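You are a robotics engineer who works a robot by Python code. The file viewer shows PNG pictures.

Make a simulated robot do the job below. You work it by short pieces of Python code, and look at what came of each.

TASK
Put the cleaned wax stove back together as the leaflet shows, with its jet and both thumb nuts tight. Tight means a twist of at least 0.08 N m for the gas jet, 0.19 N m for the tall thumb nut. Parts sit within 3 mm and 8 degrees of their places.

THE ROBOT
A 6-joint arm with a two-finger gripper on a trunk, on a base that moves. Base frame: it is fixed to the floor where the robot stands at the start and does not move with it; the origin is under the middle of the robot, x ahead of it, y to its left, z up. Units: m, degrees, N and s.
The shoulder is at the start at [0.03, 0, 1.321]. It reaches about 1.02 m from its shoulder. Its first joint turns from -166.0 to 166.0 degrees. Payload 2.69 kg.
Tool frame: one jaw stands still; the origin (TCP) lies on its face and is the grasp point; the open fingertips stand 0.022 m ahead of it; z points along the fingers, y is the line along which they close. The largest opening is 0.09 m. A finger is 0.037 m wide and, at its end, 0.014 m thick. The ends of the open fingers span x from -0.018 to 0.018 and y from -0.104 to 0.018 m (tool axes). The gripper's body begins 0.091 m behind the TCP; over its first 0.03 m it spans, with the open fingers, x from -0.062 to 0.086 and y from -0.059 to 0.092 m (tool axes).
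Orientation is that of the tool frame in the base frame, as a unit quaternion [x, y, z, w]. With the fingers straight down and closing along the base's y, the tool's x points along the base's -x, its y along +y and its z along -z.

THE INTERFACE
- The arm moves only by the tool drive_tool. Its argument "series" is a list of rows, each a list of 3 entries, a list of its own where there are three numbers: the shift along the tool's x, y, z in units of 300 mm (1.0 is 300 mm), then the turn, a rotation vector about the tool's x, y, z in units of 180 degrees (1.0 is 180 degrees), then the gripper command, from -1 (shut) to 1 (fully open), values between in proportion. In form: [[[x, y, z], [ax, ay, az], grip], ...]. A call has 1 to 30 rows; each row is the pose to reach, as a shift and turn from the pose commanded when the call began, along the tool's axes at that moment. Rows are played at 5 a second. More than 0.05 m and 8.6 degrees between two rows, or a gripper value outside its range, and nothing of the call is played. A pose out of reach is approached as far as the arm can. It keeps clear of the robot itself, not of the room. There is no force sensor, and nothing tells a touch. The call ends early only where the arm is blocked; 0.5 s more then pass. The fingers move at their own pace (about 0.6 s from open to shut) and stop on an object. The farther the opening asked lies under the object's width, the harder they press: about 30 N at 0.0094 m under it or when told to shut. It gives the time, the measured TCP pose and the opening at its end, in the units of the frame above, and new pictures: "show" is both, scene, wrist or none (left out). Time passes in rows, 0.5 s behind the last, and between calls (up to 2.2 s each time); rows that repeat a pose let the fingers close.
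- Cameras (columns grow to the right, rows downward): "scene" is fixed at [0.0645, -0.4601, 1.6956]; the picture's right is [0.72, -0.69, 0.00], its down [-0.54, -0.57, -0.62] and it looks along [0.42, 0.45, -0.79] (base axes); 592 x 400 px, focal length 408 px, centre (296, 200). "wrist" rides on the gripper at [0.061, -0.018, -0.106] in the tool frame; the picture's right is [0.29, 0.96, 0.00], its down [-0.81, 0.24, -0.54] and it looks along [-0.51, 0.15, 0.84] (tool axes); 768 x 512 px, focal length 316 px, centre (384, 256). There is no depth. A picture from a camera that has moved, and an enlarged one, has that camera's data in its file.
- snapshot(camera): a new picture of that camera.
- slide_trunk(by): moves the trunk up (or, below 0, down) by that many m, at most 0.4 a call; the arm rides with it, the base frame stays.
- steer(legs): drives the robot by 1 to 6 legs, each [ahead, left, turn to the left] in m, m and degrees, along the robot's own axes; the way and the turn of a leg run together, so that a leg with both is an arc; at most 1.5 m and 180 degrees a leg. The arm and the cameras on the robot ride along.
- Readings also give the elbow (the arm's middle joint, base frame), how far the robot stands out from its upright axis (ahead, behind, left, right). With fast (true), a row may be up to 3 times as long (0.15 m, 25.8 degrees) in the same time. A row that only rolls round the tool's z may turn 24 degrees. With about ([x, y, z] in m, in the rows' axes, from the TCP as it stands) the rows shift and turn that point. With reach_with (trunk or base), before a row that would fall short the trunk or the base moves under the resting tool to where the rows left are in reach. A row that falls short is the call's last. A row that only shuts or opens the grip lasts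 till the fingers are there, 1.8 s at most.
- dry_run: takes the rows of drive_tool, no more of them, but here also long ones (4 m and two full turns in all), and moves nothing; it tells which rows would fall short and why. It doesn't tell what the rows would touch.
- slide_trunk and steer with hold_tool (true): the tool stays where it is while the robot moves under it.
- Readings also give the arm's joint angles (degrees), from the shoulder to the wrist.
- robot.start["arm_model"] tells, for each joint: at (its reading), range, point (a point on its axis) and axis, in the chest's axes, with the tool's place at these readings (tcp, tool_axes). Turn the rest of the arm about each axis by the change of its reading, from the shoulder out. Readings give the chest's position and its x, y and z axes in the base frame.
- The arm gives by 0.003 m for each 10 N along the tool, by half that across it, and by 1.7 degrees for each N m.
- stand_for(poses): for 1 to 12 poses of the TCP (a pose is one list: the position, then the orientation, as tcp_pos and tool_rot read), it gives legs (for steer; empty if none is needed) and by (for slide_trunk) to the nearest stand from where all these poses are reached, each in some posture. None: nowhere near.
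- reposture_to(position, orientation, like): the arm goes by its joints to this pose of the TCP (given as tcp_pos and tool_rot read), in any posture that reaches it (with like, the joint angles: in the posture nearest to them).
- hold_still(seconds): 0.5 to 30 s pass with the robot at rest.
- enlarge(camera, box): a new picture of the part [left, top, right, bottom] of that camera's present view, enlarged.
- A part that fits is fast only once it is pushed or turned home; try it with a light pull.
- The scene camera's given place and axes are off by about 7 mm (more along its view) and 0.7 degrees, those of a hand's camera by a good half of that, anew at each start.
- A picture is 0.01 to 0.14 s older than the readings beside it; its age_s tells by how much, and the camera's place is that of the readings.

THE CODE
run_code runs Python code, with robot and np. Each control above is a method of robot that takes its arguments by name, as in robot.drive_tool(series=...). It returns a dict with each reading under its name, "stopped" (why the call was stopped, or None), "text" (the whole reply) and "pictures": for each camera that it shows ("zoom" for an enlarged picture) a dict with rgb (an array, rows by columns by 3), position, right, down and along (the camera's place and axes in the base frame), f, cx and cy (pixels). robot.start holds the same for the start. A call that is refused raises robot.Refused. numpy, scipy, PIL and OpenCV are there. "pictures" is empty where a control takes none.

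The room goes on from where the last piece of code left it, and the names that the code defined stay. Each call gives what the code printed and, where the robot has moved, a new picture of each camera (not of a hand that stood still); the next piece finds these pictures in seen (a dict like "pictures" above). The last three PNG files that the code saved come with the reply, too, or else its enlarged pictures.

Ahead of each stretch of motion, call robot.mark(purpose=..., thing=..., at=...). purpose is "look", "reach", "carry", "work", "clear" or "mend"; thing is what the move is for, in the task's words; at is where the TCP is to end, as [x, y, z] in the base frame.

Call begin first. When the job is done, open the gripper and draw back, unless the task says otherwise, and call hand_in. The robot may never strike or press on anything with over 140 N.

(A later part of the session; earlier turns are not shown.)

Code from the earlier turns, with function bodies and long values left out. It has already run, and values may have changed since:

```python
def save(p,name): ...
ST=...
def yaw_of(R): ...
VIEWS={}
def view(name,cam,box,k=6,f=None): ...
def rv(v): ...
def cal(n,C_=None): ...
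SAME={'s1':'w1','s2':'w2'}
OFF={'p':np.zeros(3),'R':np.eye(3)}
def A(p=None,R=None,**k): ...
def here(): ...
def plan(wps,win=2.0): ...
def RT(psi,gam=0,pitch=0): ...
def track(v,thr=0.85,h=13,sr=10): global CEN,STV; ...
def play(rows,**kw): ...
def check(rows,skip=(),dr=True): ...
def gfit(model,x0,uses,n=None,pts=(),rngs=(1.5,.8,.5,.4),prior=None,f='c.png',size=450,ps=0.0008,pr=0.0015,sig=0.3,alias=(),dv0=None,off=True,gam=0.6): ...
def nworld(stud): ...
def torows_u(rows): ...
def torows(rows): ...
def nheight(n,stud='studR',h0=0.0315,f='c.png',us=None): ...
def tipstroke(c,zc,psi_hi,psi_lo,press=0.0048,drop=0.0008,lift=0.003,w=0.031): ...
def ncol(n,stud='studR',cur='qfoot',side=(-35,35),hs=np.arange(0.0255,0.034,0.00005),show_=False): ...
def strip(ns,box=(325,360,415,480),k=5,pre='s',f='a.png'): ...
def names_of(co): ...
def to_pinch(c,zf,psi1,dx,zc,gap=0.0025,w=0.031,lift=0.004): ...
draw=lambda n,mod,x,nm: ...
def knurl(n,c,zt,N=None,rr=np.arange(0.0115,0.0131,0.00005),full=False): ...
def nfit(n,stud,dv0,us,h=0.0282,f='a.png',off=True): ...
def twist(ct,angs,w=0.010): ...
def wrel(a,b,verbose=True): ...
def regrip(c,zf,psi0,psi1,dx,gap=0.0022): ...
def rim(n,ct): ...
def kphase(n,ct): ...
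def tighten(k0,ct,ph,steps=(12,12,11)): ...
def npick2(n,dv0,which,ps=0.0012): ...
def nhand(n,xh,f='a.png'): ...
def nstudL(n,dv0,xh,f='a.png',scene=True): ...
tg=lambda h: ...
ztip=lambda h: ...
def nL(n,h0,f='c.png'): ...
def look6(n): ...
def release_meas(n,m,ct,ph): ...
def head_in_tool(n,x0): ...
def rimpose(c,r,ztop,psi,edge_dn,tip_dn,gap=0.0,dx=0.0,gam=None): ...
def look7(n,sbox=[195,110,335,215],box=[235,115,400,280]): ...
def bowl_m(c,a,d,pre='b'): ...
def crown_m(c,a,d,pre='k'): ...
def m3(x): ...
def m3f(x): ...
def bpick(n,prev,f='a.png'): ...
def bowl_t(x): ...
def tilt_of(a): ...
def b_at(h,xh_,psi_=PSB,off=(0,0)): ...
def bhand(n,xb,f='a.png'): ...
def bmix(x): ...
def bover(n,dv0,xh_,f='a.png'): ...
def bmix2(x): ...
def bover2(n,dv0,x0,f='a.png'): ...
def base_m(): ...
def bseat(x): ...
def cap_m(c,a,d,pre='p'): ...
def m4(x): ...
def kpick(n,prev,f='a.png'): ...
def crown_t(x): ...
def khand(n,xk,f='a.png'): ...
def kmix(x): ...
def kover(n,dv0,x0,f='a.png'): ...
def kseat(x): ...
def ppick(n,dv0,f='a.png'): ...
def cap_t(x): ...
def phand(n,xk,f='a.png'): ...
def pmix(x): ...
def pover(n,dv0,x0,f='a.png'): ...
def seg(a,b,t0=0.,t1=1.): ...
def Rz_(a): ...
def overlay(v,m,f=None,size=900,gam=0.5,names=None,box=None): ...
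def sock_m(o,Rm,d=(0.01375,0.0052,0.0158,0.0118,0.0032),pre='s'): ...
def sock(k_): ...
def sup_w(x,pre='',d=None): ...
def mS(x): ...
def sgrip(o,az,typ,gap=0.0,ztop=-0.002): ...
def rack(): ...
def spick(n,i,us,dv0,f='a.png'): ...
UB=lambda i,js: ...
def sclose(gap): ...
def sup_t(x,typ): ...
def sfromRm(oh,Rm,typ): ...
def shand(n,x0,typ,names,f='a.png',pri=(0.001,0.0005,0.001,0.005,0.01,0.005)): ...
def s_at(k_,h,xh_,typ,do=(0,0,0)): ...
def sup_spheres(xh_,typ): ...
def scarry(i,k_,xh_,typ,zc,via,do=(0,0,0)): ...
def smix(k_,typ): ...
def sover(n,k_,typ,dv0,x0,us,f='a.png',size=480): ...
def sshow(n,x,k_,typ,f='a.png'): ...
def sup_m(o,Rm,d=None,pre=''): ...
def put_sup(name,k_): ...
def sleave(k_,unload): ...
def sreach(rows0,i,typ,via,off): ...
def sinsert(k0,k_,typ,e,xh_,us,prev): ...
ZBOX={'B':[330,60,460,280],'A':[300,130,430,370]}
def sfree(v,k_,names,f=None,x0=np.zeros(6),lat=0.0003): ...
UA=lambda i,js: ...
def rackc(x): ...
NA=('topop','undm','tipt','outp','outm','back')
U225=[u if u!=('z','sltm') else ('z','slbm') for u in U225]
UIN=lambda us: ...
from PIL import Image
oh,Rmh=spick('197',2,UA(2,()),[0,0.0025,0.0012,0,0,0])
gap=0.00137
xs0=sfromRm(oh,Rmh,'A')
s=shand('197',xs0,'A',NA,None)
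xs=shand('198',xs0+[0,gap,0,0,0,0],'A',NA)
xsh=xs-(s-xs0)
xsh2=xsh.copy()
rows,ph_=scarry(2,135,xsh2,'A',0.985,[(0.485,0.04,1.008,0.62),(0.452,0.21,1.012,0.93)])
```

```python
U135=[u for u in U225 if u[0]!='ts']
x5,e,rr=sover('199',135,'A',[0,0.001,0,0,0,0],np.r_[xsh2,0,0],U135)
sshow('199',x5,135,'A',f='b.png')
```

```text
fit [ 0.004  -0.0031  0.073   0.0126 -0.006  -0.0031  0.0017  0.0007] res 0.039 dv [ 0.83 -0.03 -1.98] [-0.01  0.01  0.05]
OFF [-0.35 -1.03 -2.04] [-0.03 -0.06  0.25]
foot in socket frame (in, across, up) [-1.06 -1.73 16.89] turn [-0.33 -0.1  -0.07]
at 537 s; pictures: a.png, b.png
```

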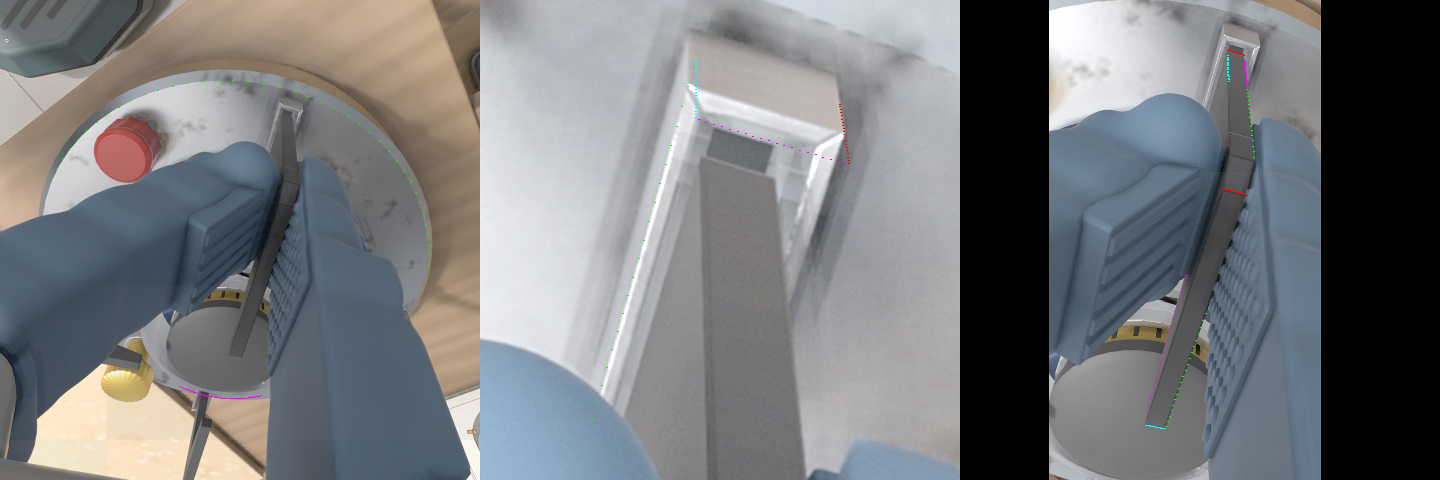

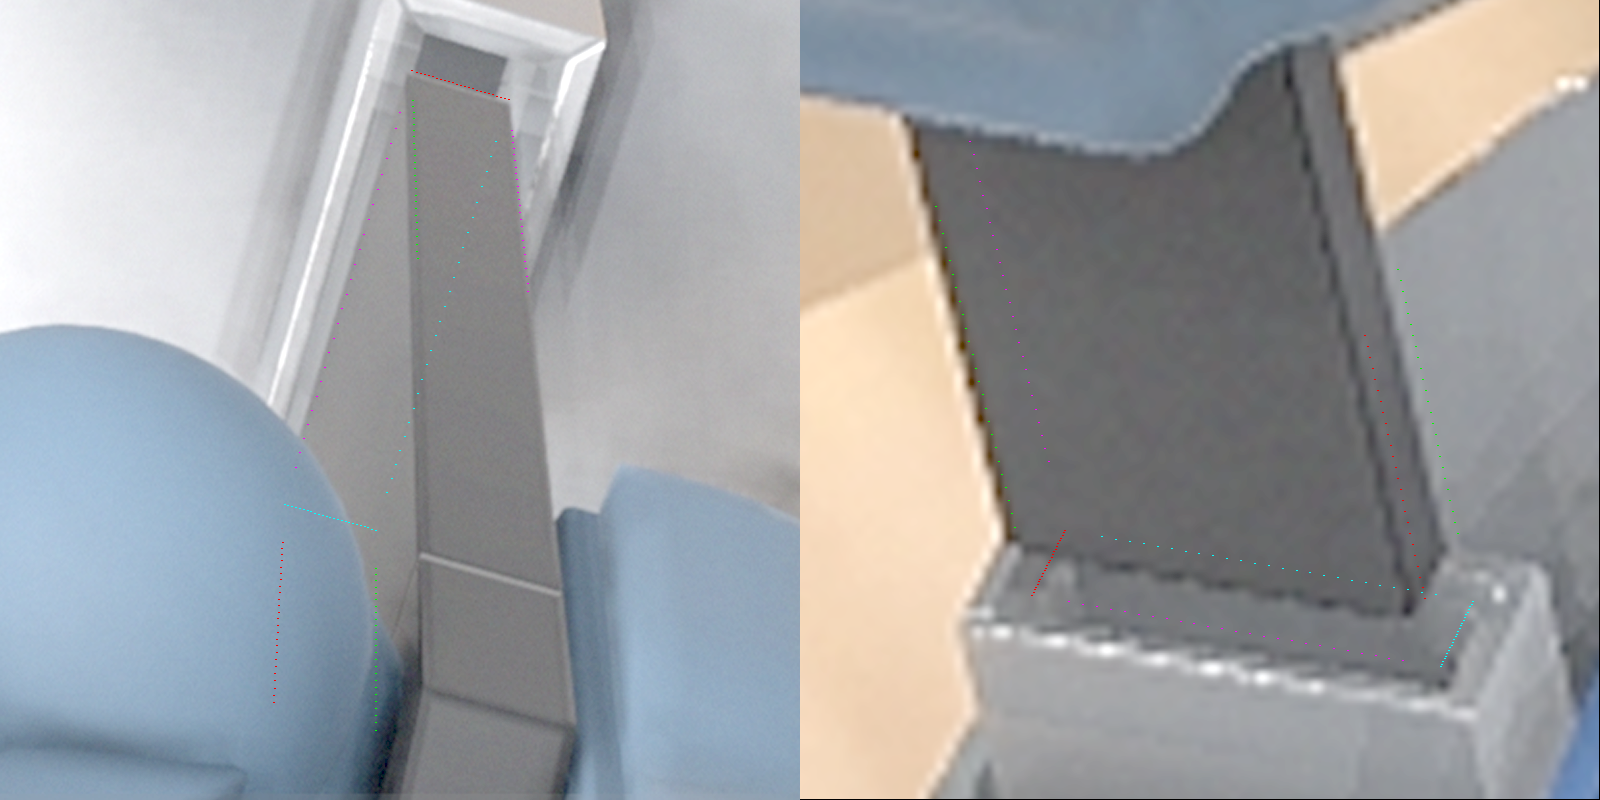

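```python
U135=[('w','r1',(-75,65)),('w','shtop',(150,210)),('z','slbm'),('z','setm'),('z','svmm'),('z','svmp'),
 ('tz','htopop'),('tz','hundm'),('tz','htipt'),('tz','hback'),('tz','houtp'),('tz','houtlp'),('tz','houtlm'),('tz','hendo'),
 ('ts','houtlm'),('ts','hinlm'),('ts','hinlp'),('ts','hbotm'),('s','sltm'),('s','svmm'),('s','svpp')]
for dv0 in ([0,0.0003,0,0,0,0],[0.001,0,0,0,0,0],[-0.0005,0.001,0,0,0,0]):
    x5,e,rr=sover('199',135,'A',dv0,np.r_[xsh2,0,0],U135,size=600)
sshow('199',x5,135,'A',f='b.png')
```

```text
fit [ 0.0044 -0.0032  0.0726  0.012  -0.0032 -0.0056 -0.0003  0.0007] res 0.061 dv [ 1.11  0.8  -0.28] [ 0.03  0.04 -0.06]
OFF [-0.08 -0.2  -0.34] [ 0.   -0.04  0.15]
foot in socket frame (in, across, up) [-0.01 -1.08 18.98] turn [-0.29  0.09 -0.03]
fit [ 0.0041 -0.0033  0.0728  0.0137 -0.0052 -0.0036 -0.0001  0.0003] res 0.056 dv [0.61 0.68 0.63] [-0.08 -0.12  0.09]
OFF [-0.58 -0.32  0.57] [-0.11 -0.19  0.29]
foot in socket frame (in, across, up) [ 0.1  -1.15 19.6 ] turn [-0.33 -0.2  -0.  ]
fit [ 0.0044 -0.0032  0.0726  0.0119 -0.0031 -0.0056 -0.0003  0.0006] res 0.062 dv [ 1.11  0.77 -0.28] [ 0.03  0.04 -0.06]
OFF [-0.08 -0.22 -0.34] [ 0.   -0.04  0.14]
foot in socket frame (in, across, up) [-0.02 -1.08 19.  ] turn [-0.29  0.1  -0.03]
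at 537 s; pictures: b.png
```

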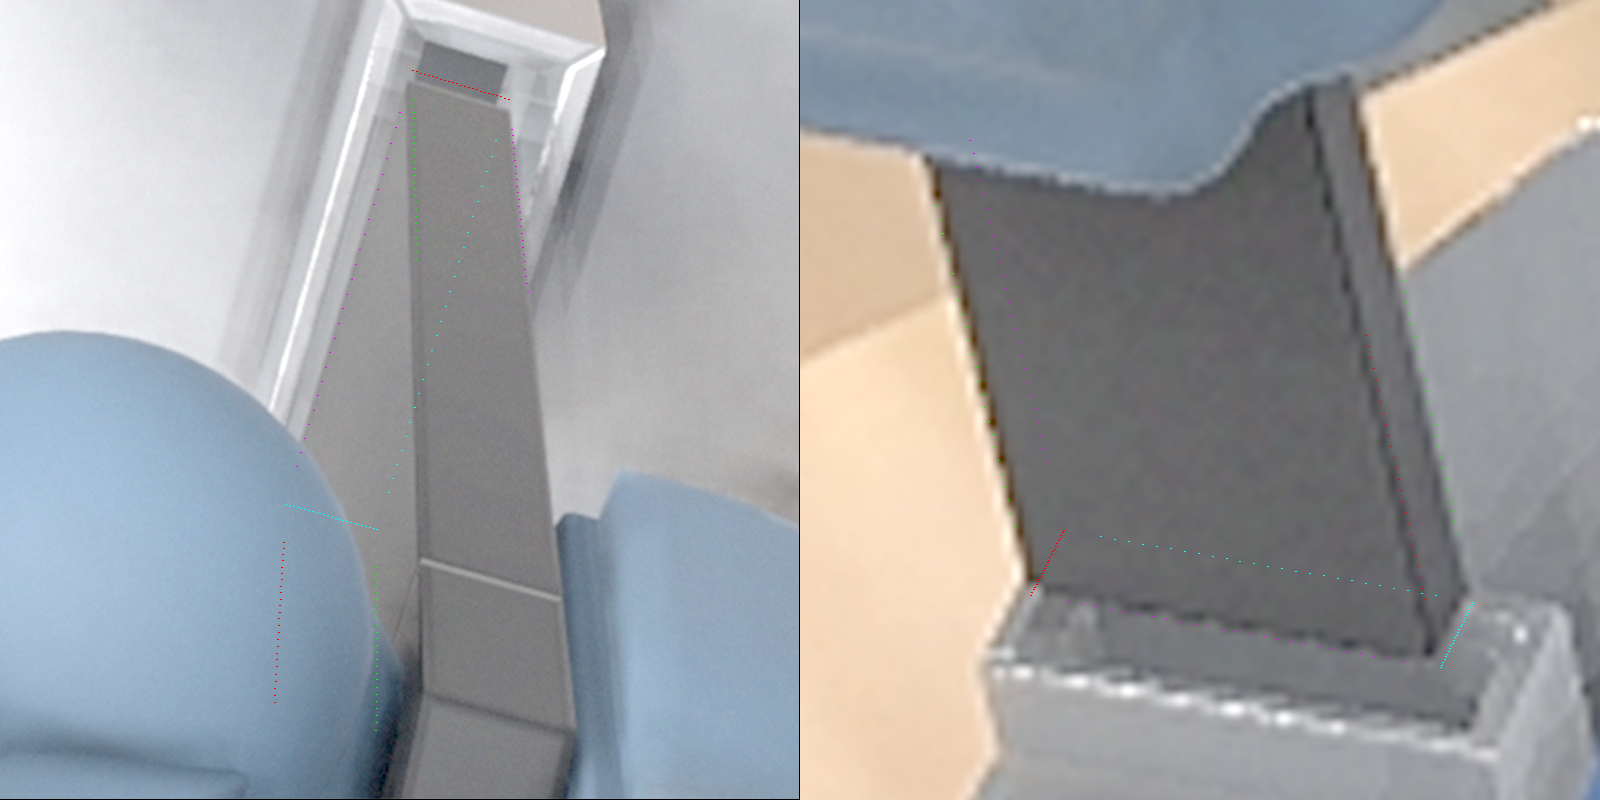

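```python
x5,e,rr=sover('199',135,'A',[0.0008,0.0007,0.0002,0,0,0],np.r_[xsh2[0],-0.0032,0.0728,0.012,xsh2[4],xsh2[5],0,0],U135,size=380)
im=Image.open('a.png'); print(im.size)
```

```text
fit [ 0.0041 -0.0033  0.0729  0.0156 -0.0052 -0.0022 -0.0001  0.0003] res 0.059 dv [0.65 0.71 0.66] [-0.08 -0.11  0.08]
OFF [-0.54 -0.28  0.6 ] [-0.11 -0.19  0.28]
foot in socket frame (in, across, up) [ 0.1  -1.22 19.63] turn [-0.44 -0.19 -0.09]
(1900, 380)
at 537 s; pictures: a.png
```

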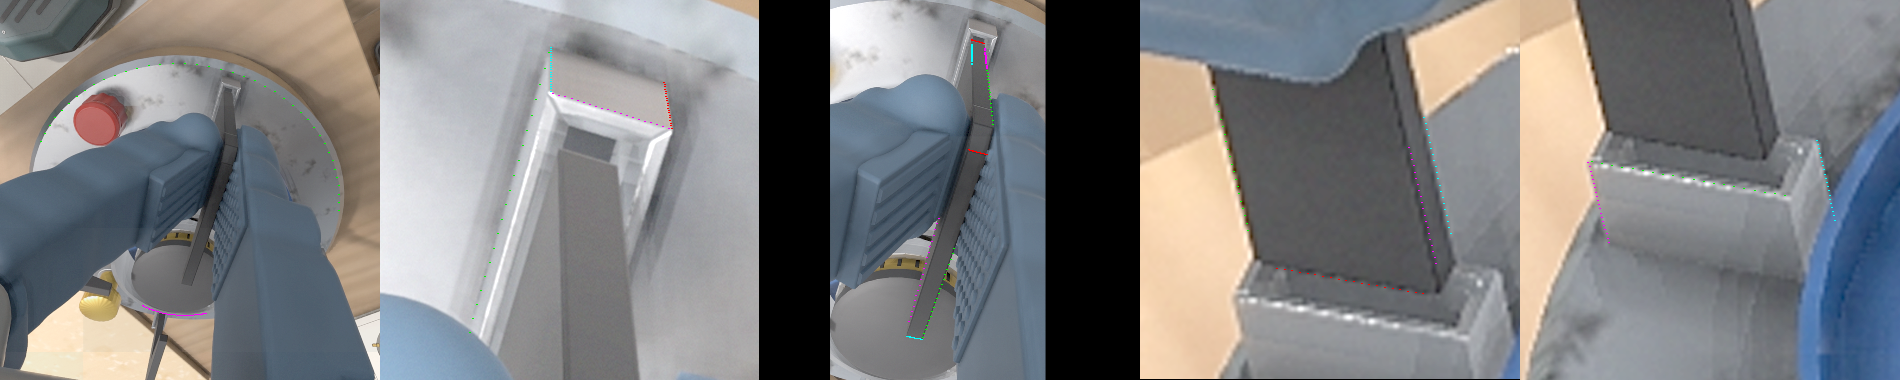

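```python
xh5=np.array([0.0041,-0.0032,0.0728,0.013,-0.005,-0.0035])
U135b=[u for u in U135 if u[0]!='s']
robot.mark(purpose='carry',thing='pot support',at=[float(v) for v in (ph_-[0,0,0.0195]).round(4)])
e2=sinsert(200,135,'A',np.array([0.0001,-0.0011,0.0194]),xh5,U135b,'199'); print(e2)
```

```text
t 537.7 tcp [0.4435 0.2651 0.9246] yaw -57.2 open 0.0052 | meas-cmd mm [-1.2 -1.6 -0. ] deg [-0.14 -0.03  0.13] q [-32.6, 36.6, 0.0, 114.9, 0.3, 28.0, 89.5] 
stove shift mm [ -9.53 -21.54] turn deg -3.80 13 feat, res 0.16
fit [ 0.0042 -0.0032  0.0728  0.0146 -0.0042 -0.0009  0.0001  0.0003] res 0.037 dv [1.26 1.15 0.21] [-0.03 -0.06  0.04]
OFF [-0.15  0.03 -0.02] [-0.2  -0.09  0.19]
foot in socket frame (in, across, up) [-0.34  0.35  9.16] turn [-0.51 -0.15 -0.26]
t 538.5 tcp [0.4442 0.2652 0.9154] yaw -57.2 open 0.0052 | meas-cmd mm [-0.5 -1.5  5. ] deg [-0.14 -0.03  0.13] q [-32.5, 37.9, 0.0, 114.7, 0.5, 27.0, 89.3] 
stove shift mm [ -9.51 -21.83] turn deg -3.69 12 feat, res 0.31
fit [ 0.0042 -0.0033  0.0728  0.0151 -0.0041 -0.0003  0.0001 -0.0013] res 0.037 dv [0.2  0.63 0.44] [-0.01 -0.02 -0.07]
OFF [ 0.24 -0.77  5.44] [-0.08 -0.06  0.06]
foot in socket frame (in, across, up) [0.15 2.27 0.46] turn [-0.5  -0.03 -0.54]
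[0.0002 0.0023 0.0005]
at 539 s; pictures: scene, wrist, a.png, b.png
```

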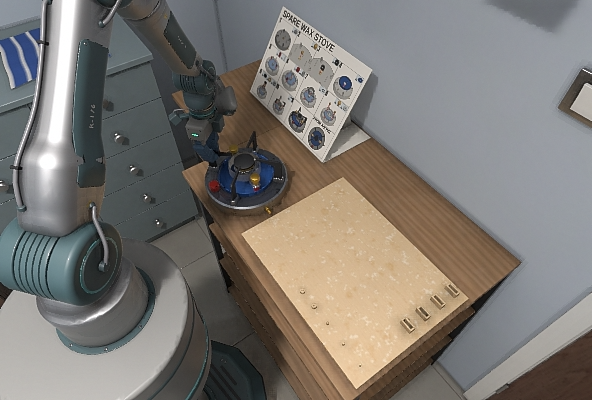

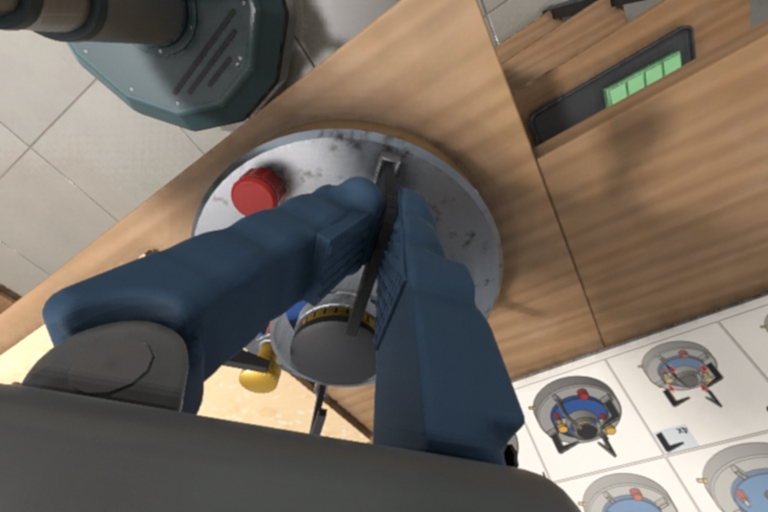

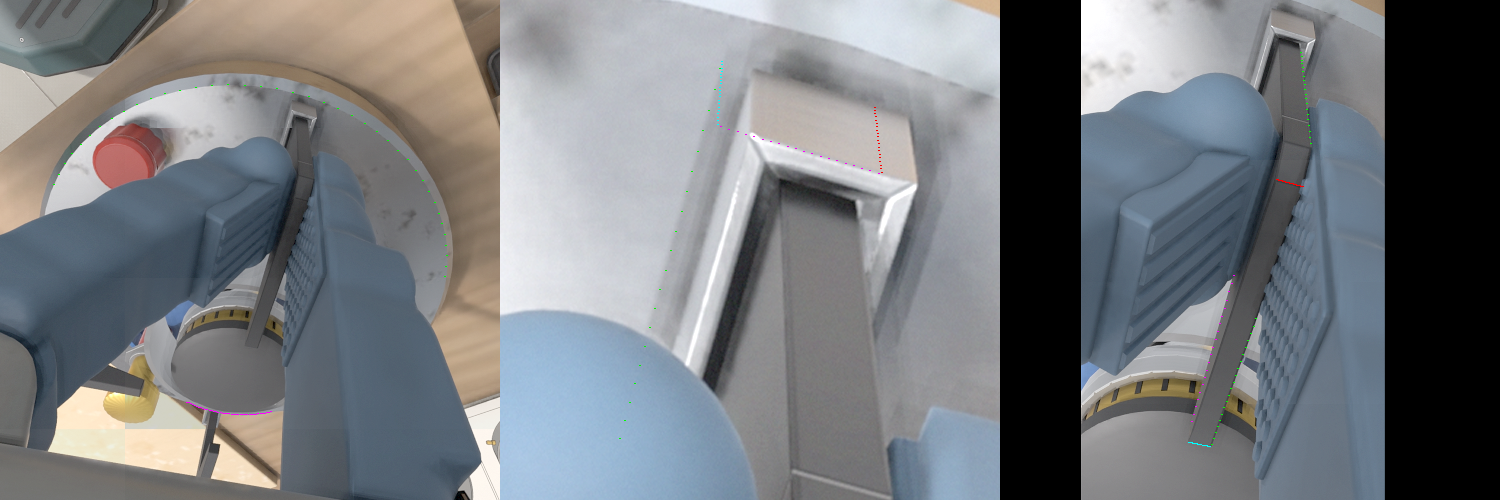

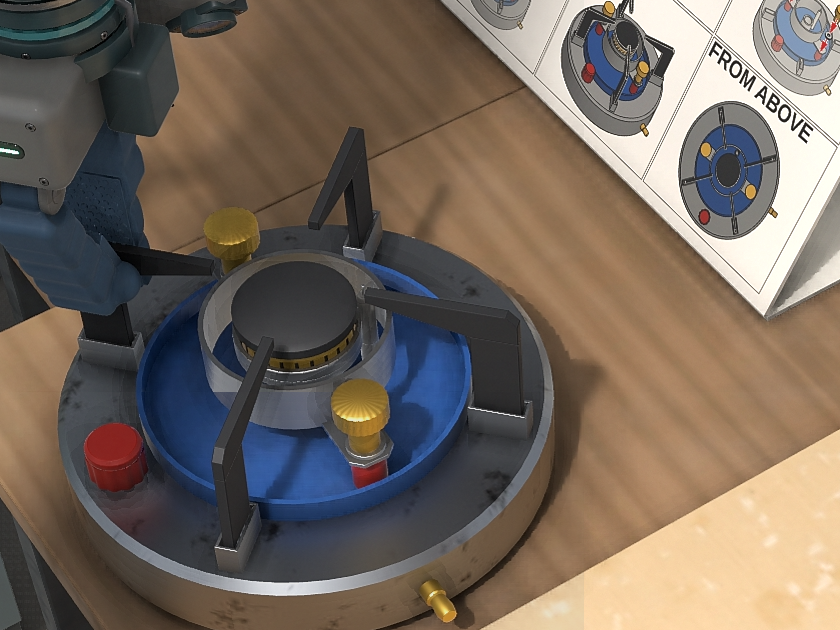

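```python
OFF['p'][:2]=[-0.0001,-0.0002]
r0=sleave(135,0.005)
keep=dict(ST); ST['p'],ST['R'],ST['w']=r0[-1]; pa,Ra=here()
ST.update(keep)
```

```text
at 539 s; pictures: none, as the robot has not moved
```

```python
keep=dict(ST); ST['p'],ST['R'],ST['w']=r0[-1]; pa,Ra=here()
pend=np.array([0.425,0.275,1.075])
rows=plan([A(pa+[0,0,0.048],Ra,v=0.022),A(pend,Ra,v=0.04,w=0.09)],win=1.4); ST.update(keep)
check(r0+rows)
for p,R,w in r0+rows: print(p.round(4),round(yaw_of(R),1),round(w,4))
```

```text
11 rows; q min [-35.  20.   0. 112.   0.  28.  90.] max [-33.  38.   0. 114.   0.  47.  92.] end [-35.  20.   0. 112.   0.  47.  92.] max step [1. 4. 0. 1. 0. 4. 1.] err 0.0
path: S135/edge -5.8 @0.2  nutL/fixed 24.6 @4.0  ring/tip 28.4 @0.2  sock1/fixed 30.3 @0.2  trayw/fixed 34.2 @0.2  tabs/fixed 38.0 @0.2  studL/fixed 38.6 @0.2
every row is in reach
[0.4447 0.2667 0.9154] -57.4 0.0
[0.4447 0.2667 0.9154] -57.4 0.016
[0.4447 0.2667 0.9154] -57.4 0.016
[0.4476 0.2686 0.9175] -57.4 0.016
[0.4476 0.2686 0.9241] -57.4 0.016
[0.4476 0.2686 0.9421] -57.4 0.016
[0.4467 0.2689 0.964 ] -57.4 0.016
[0.4415 0.2704 0.995 ] -57.4 0.09
[0.4342 0.2726 1.0306] -57.4 0.09
[0.4276 0.2745 1.0625] -57.4 0.09
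[0.4251 0.2752 1.0743] -57.4 0.09
at 539 s; pictures: scene, wrist
```

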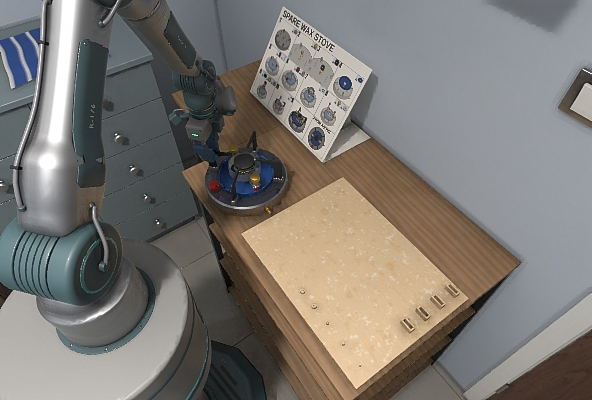

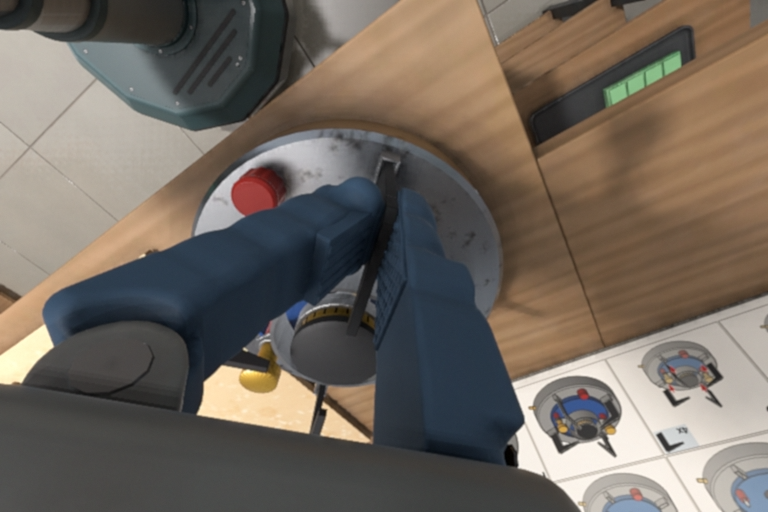

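```python
robot.mark(purpose='clear',thing='pot support',at=[float(v) for v in pend])
play(r0+rows)
look7('202',box=[280,120,470,330]); track('s202')
save(VIEWS['s202'],'a.png'); save(VIEWS['z202'],'b.png')
```

```text
t 541.5 tcp [0.4247 0.2754 1.0758] yaw -57.4 open 0.0896 | meas-cmd mm [-0.4  0.2  1.5] deg [-0.15 -0.28 -0.02] q [-34.9, 19.8, 0.0, 113.2, 0.1, 46.4, 92.1] 
stove shift mm [ -9.51 -21.53] turn deg -3.82 13 feat, res 0.25
at 542 s; pictures: scene, wrist, a.png, b.png
```

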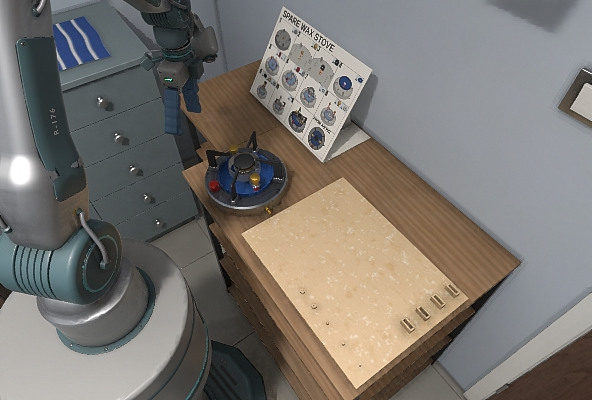

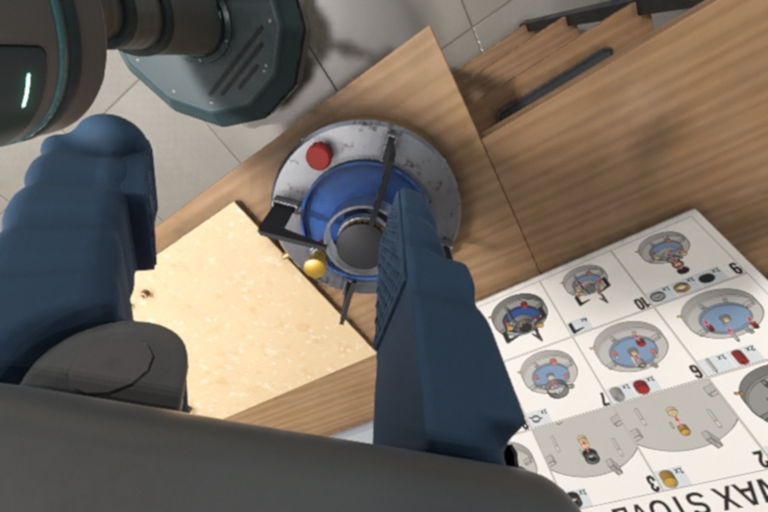

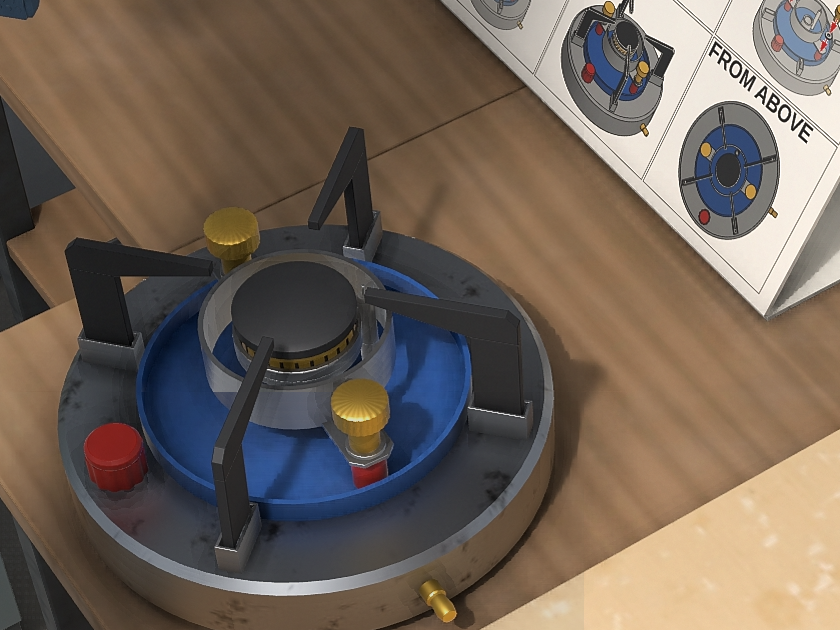

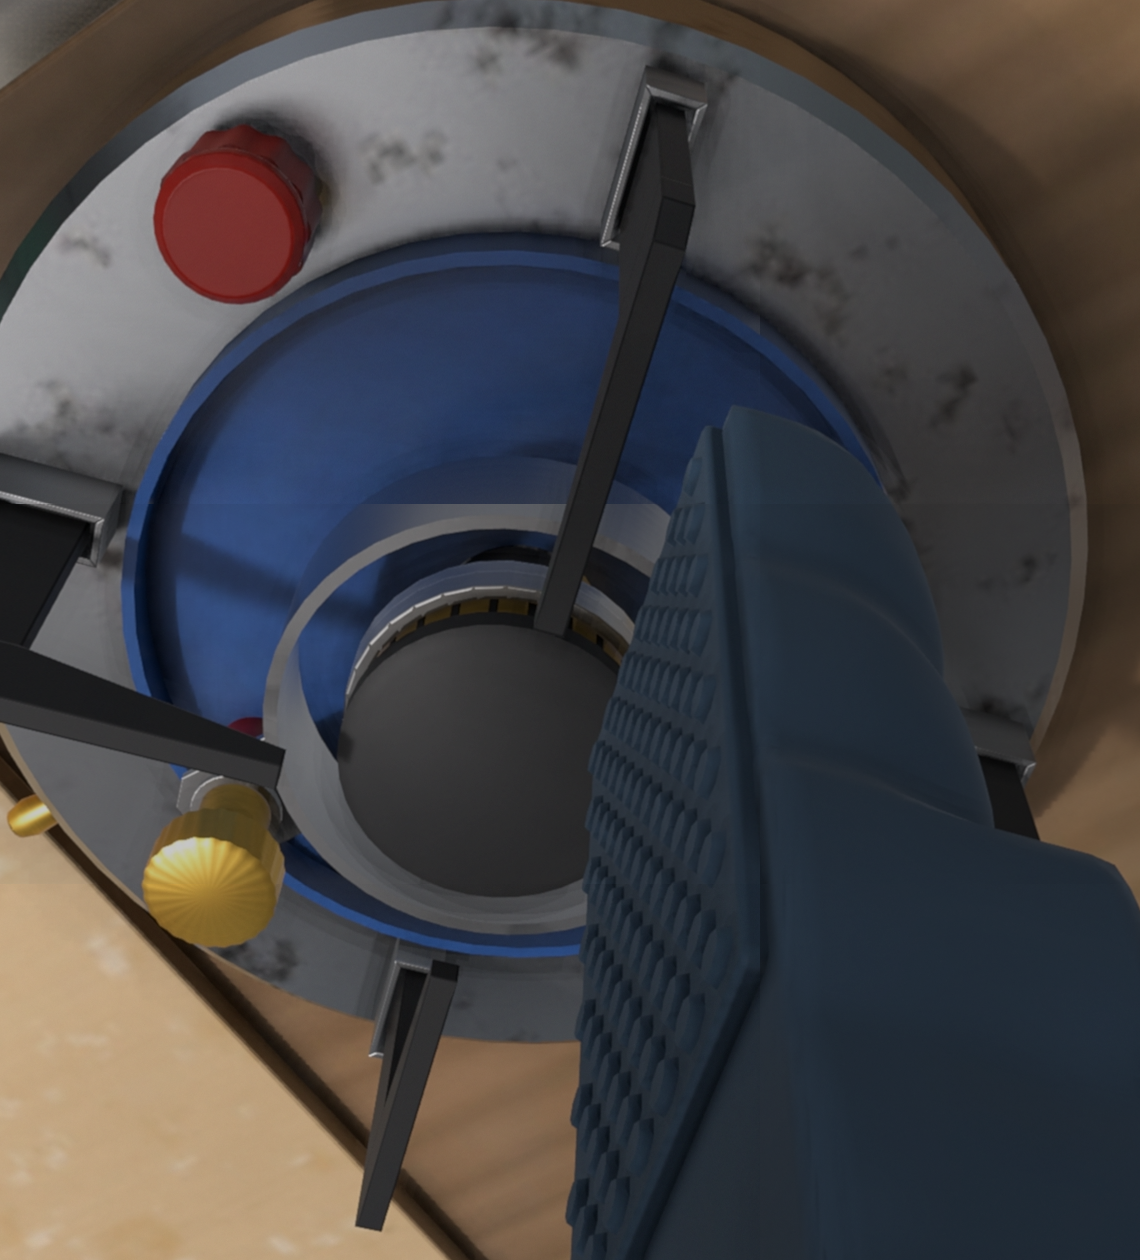

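```python
print(list(sup_m(np.zeros(3),np.eye(3)).keys()))
cams=np.array([0.0645,-0.4601,1.6956])
for k in (315,45,135,225):
    o_,az_=sock(k); Rs=Rz_(az_); d=Rs.T@(cams-o_); print(k,d.round(2))
r=robot.enlarge(camera='scene',box=[245,5,315,95]); Image.fromarray(r['pictures']['zoom']['rgb']).save('a.png')
r=robot.enlarge(camera='scene',box=[280,50,375,165]); Image.fromarray(r['pictures']['zoom']['rgb']).save('b.png')
r=robot.enlarge(camera='wrist',box=[480,205,768,512]); Image.fromarray(r['pictures']['zoom']['rgb']).rotate(180).save('c.png')
```

```text
['topp', 'topop', 'undp', 'inp', 'outp', 'tipp', 'inlp', 'outlp', 'botp', 'topm', 'topom', 'undm', 'inm', 'outm', 'tipm', 'inlm', 'outlm', 'botm', 'tipt', 'tipb', 'endi', 'endo', 'back']
315 [-0.22  0.71  0.85]
45 [0.81 0.31 0.85]
135 [ 0.41 -0.71  0.85]
225 [-0.62 -0.31  0.85]
at 542 s; pictures: a.png, b.png, c.png
```

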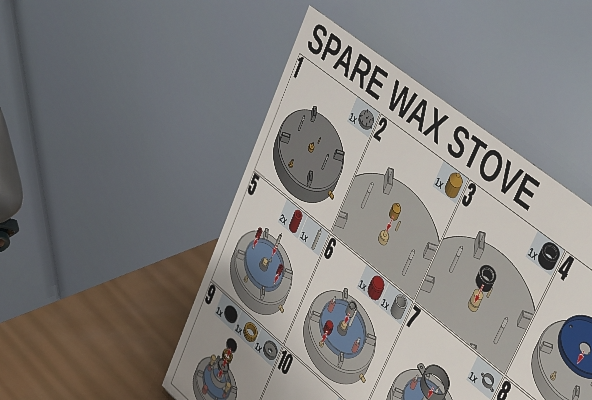

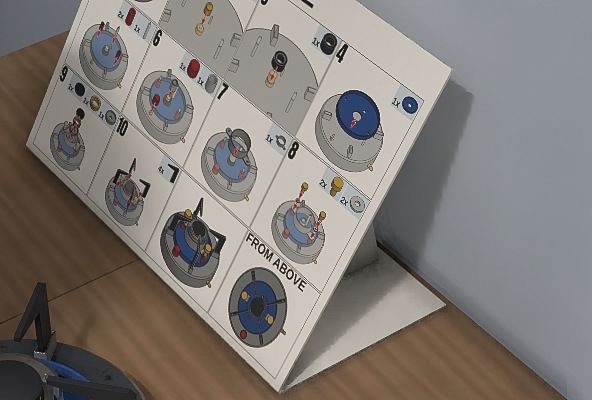

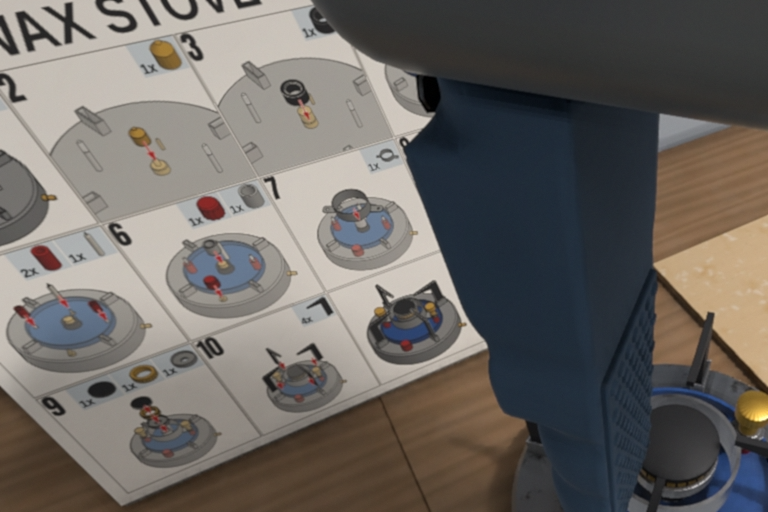

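```python
NM={315:['topp','topom' if False else 'topm','undp','outp','outm','inp','tipp'],
    45:['topp','topm','inp','inm','outp','tipt','tipb'],
    135:['topm','topp','undm','outm','inm','inp','tipm'],
    225:['topp','topm','outp','outm','inm','tipt','back']}
ims=[]
for k in (315,45,135,225):
    x=sfree('s202',k,NM[k],f='t.png')
    print(k,'foot (in,across,up) mm',(x[:3]*1e3).round(2),'tilt deg',np.degrees(x[3:]).round(2))
    ims.append(Image.open('t.png').copy().resize((600,600)))
o=Image.new('RGB',(1200,1200)); [o.paste(im,((i%2)*600,(i//2)*600)) for i,im in enumerate(ims)]; o.save('a.png')
```

```text
fit [ 0.0008  0.0001 -0.0002 -0.0004 -0.0021 -0.0012] res 0.079
315 foot (in,across,up) mm [ 0.82  0.09 -0.21] tilt deg [-0.02 -0.12 -0.07]
fit [-0.0001  0.0001  0.0009 -0.      0.0091 -0.0029] res 0.047
45 foot (in,across,up) mm [-0.09  0.07  0.89] tilt deg [-0.    0.52 -0.16]
fit [-0.0002 -0.      0.0002  0.0005  0.0074  0.0032] res 0.049
135 foot (in,across,up) mm [-0.16 -0.05  0.21] tilt deg [0.03 0.42 0.18]
fit [-0.     -0.0001 -0.0033  0.0048  0.026  -0.0005] res 0.092
225 foot (in,across,up) mm [-0.01 -0.12 -3.33] tilt deg [ 0.28  1.49 -0.03]
at 542 s; pictures: t.png, a.png
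```

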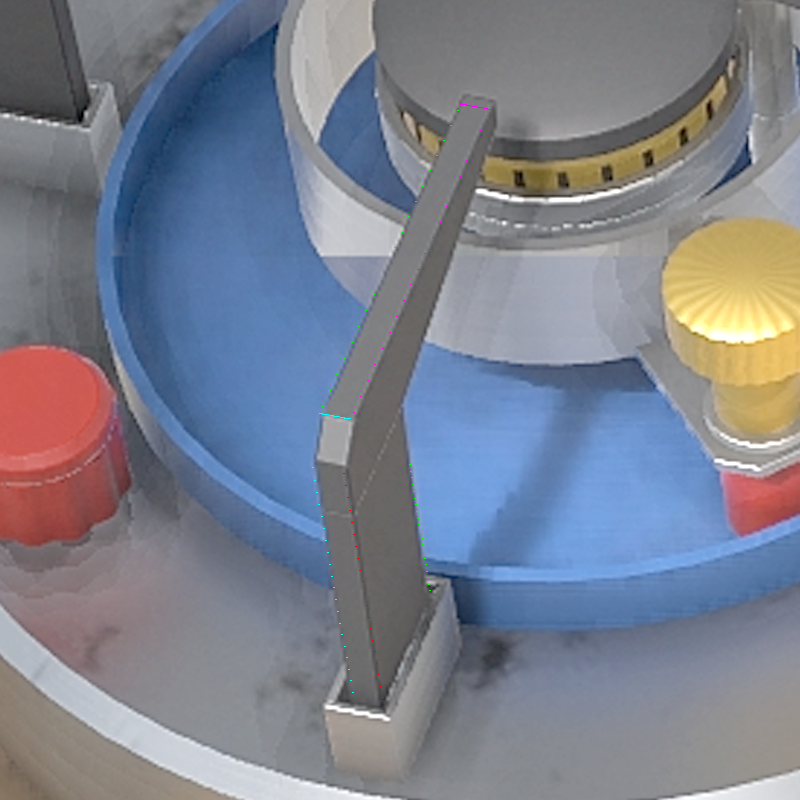

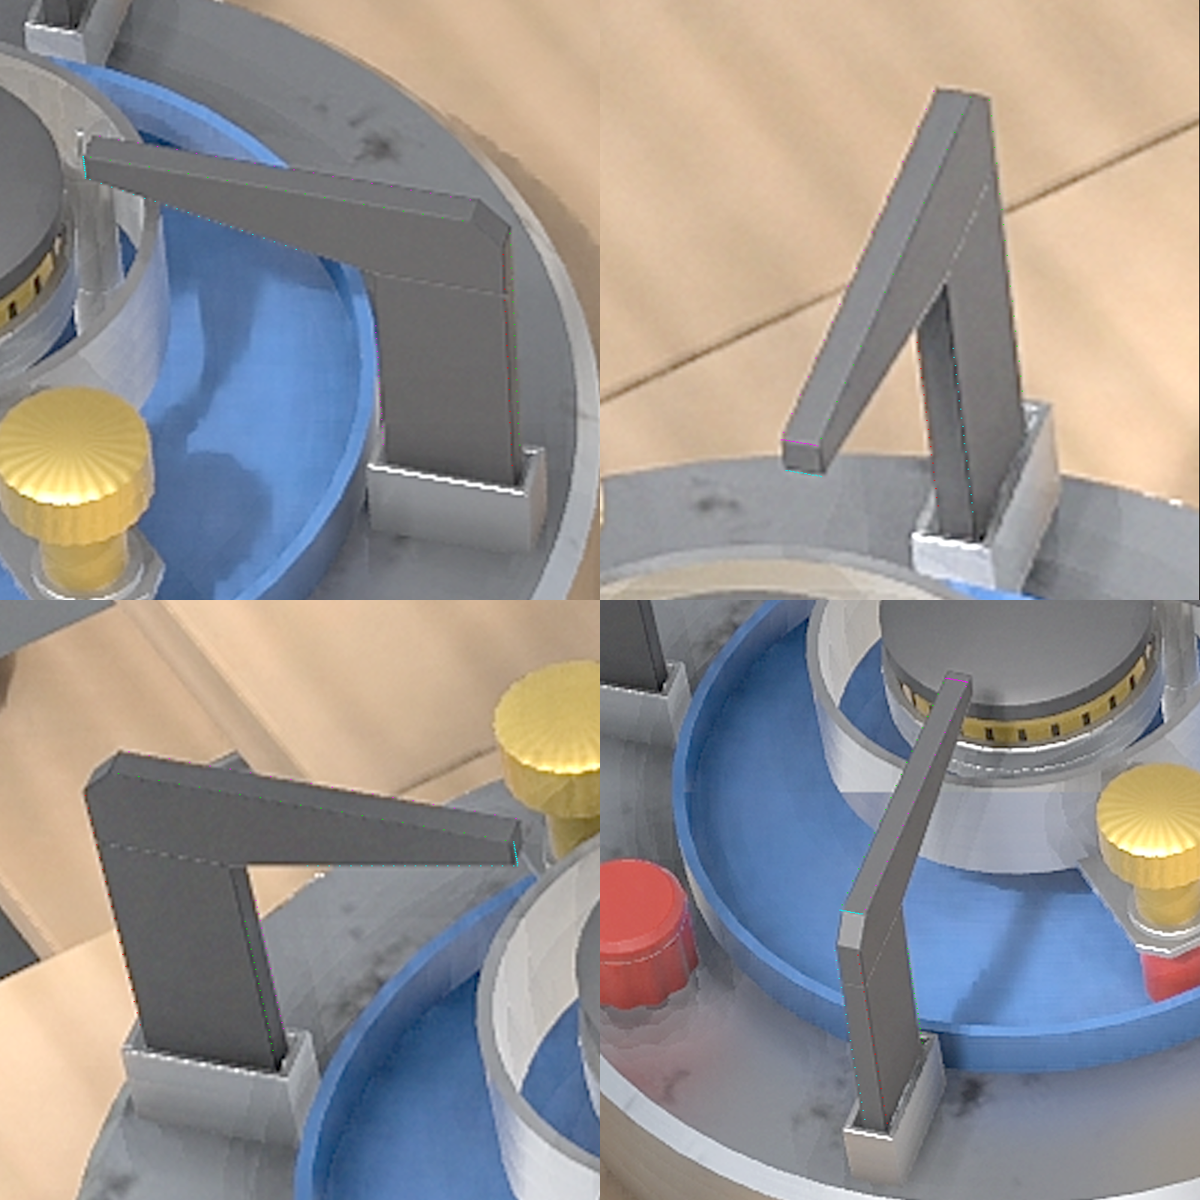

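```python
o_,az_=sock(225); m0=sup_m(o_,Rz_(az_))
overlay('s202',m0,None,800,names=['topp','topm','outp','outm','inm','tipt','back','undm','tipm']).save('b.png')
x=sfree('s202',225,['topp','topm','outp','outm','inm','tipt','undm'],f='a.png',x0=np.array([0,0,0.0004,0,0,0]))
print('225',(x[:3]*1e3).round(2),np.degrees(x[3:]).round(2))
```

```text
fit [-0.0002  0.     -0.0009  0.0054  0.0378 -0.0055] res 0.090
225 [-0.2   0.03 -0.92] [ 0.31  2.17 -0.31]
at 542 s; pictures: b.png, a.png
```

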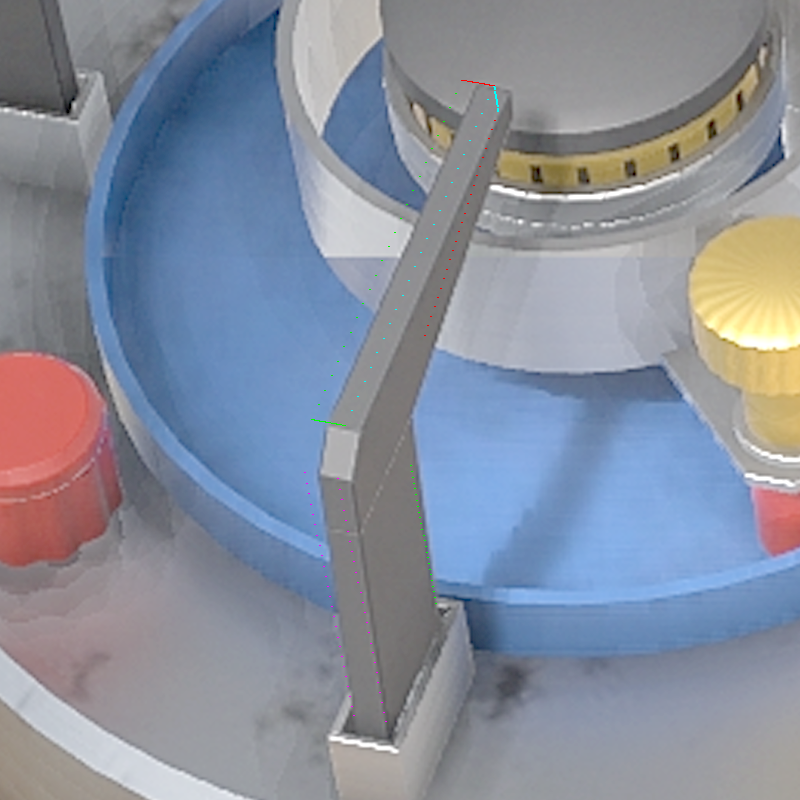

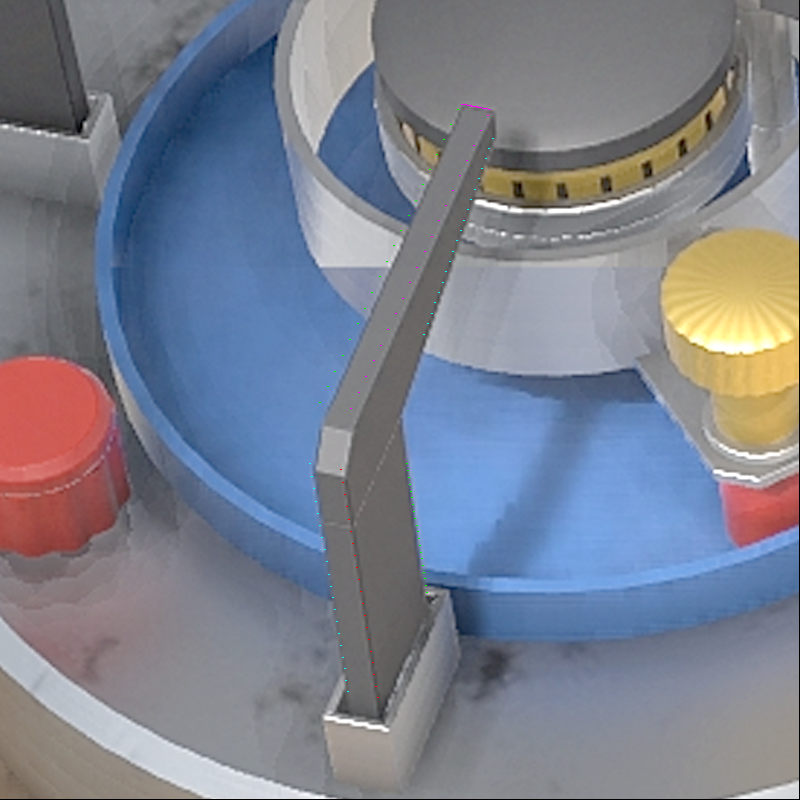

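```python
def sfree2(uses,k_,x0,f=None):
    def mod(x):
        o_,az_=sock(k_); Rs=Rz_(az_); return sup_m(o_+Rs@x[:3],Rs@rv(x[3:]))
    return gfit(mod,x0,uses,None,rngs=(1.2,.8,.5,.4),f=f,size=800,prior=lambda x:x/np.array([0.0005,0.0005,0.003,0.05,0.02,0.02]))
x=sfree2([('s202',n_,'R') for n_ in ['topp','topm','outp','outm','inm','tipt','undm','back']],225,np.array([0,0,0.0,0.026,0,0]),f='a.png')
print(225,(x[:3]*1e3).round(2),np.degrees(x[3:]).round(2))
Rm=rv(x[3:]); 
for nm,q in (('centroid',[0.008,0,0.047]),('top of leg',[0,0,0.0757]),('tip',[0.058,0,0.0757])):
    q=np.array(q); print(nm,((x[:3]+Rm@q-q)*1e3).round(2))
for k in (315,45,135):
    x_=sfree2([('s202',n_,'R') for n_ in NM[k]],k,np.zeros(6)); print(k,(x_[:3]*1e3).round(2),np.degrees(x_[3:]).round(2))
```

```text
fit [-0.0002  0.0004  0.0005  0.0361 -0.0081 -0.0077] res 0.028
225 [-0.22  0.41  0.47] [ 2.07 -0.46 -0.44]
centroid [-0.61 -1.34  0.5 ]
top of leg [-0.84 -2.32  0.41]
tip [-0.84 -2.77  0.87]
fit [ 0.0008  0.0002  0.0009 -0.0135 -0.0088  0.004 ] res 0.063
315 [0.81 0.21 0.93] [-0.77 -0.51  0.23]
fit [-0.0001  0.      0.001  -0.0015  0.0101 -0.0042] res 0.047
45 [-0.05  0.05  1.05] [-0.08  0.58 -0.24]
fit [-0.0001  0.      0.0012  0.014   0.0121  0.0077] res 0.045
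135 [-0.08  0.01  1.23] [0.8  0.69 0.44]
at 542 s; pictures: a.png
```

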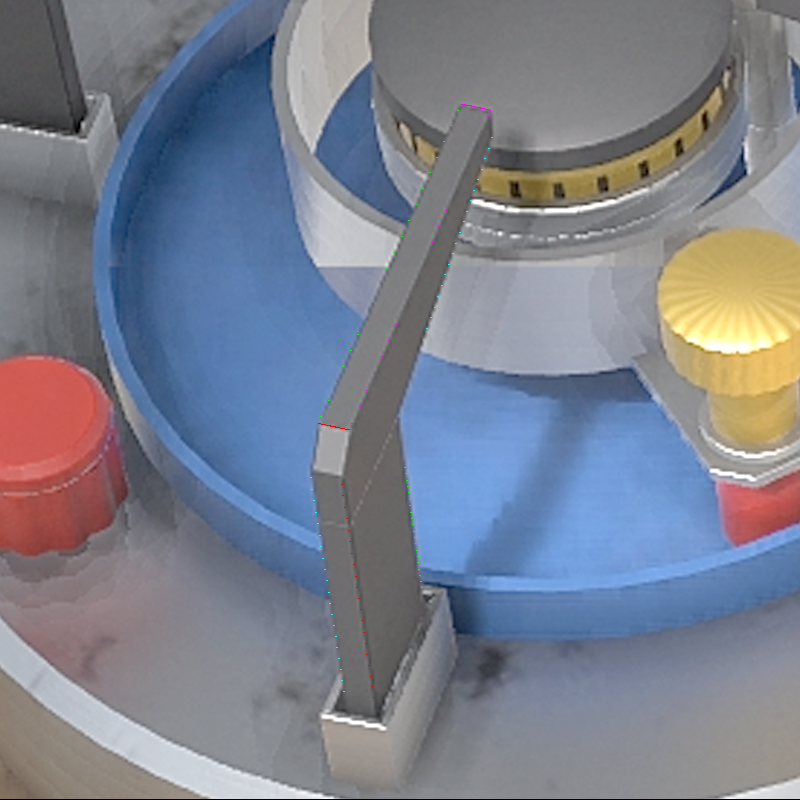

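```python
U_=['topp','topm','outp','outm','inm','tipt','undm','back']
for v in ('s199','s200','s201','s202'):
    x=sfree2([(v,n_,'R') for n_ in U_],225,np.array([0,0,0.0,0.03,0,0])); print(v,(x[:3]*1e3).round(2),np.degrees(x[3:]).round(2))
view('y202','wrist',[245,180,345,280],6); SAME['y202']='w202'
o_,az_=sock(225); Rs=Rz_(az_); m0=sup_m(o_+Rs@x[:3],Rs@rv(x[3:])); m0.update(sock_m(o_,Rs))
print(Rs.T@(cal('w202')['position']-o_))
overlay('y202',m0,None,900,names=['topp','topm','outp','outm','inp','inm','tipt','back','undp','sltp','setp','setm']).save('a.png')
save(VIEWS['y202'],'b.png')
```

```text
fit [-0.0002  0.0004  0.0004  0.0363 -0.0079 -0.0075] res 0.024
s199 [-0.22  0.41  0.45] [ 2.08 -0.45 -0.43]
fit [-0.0002  0.0004  0.0005  0.0362 -0.008  -0.0077] res 0.026
s200 [-0.22  0.41  0.46] [ 2.08 -0.46 -0.44]
fit [-0.0002  0.0004  0.0004  0.0361 -0.0079 -0.0075] res 0.024
s201 [-0.22  0.41  0.44] [ 2.07 -0.45 -0.43]
fit [-0.0002  0.0004  0.0005  0.0361 -0.0081 -0.0077] res 0.028
s202 [-0.22  0.41  0.47] [ 2.07 -0.46 -0.44]
[0.0661 0.171  0.3446]
at 542 s; pictures: a.png, b.png
```

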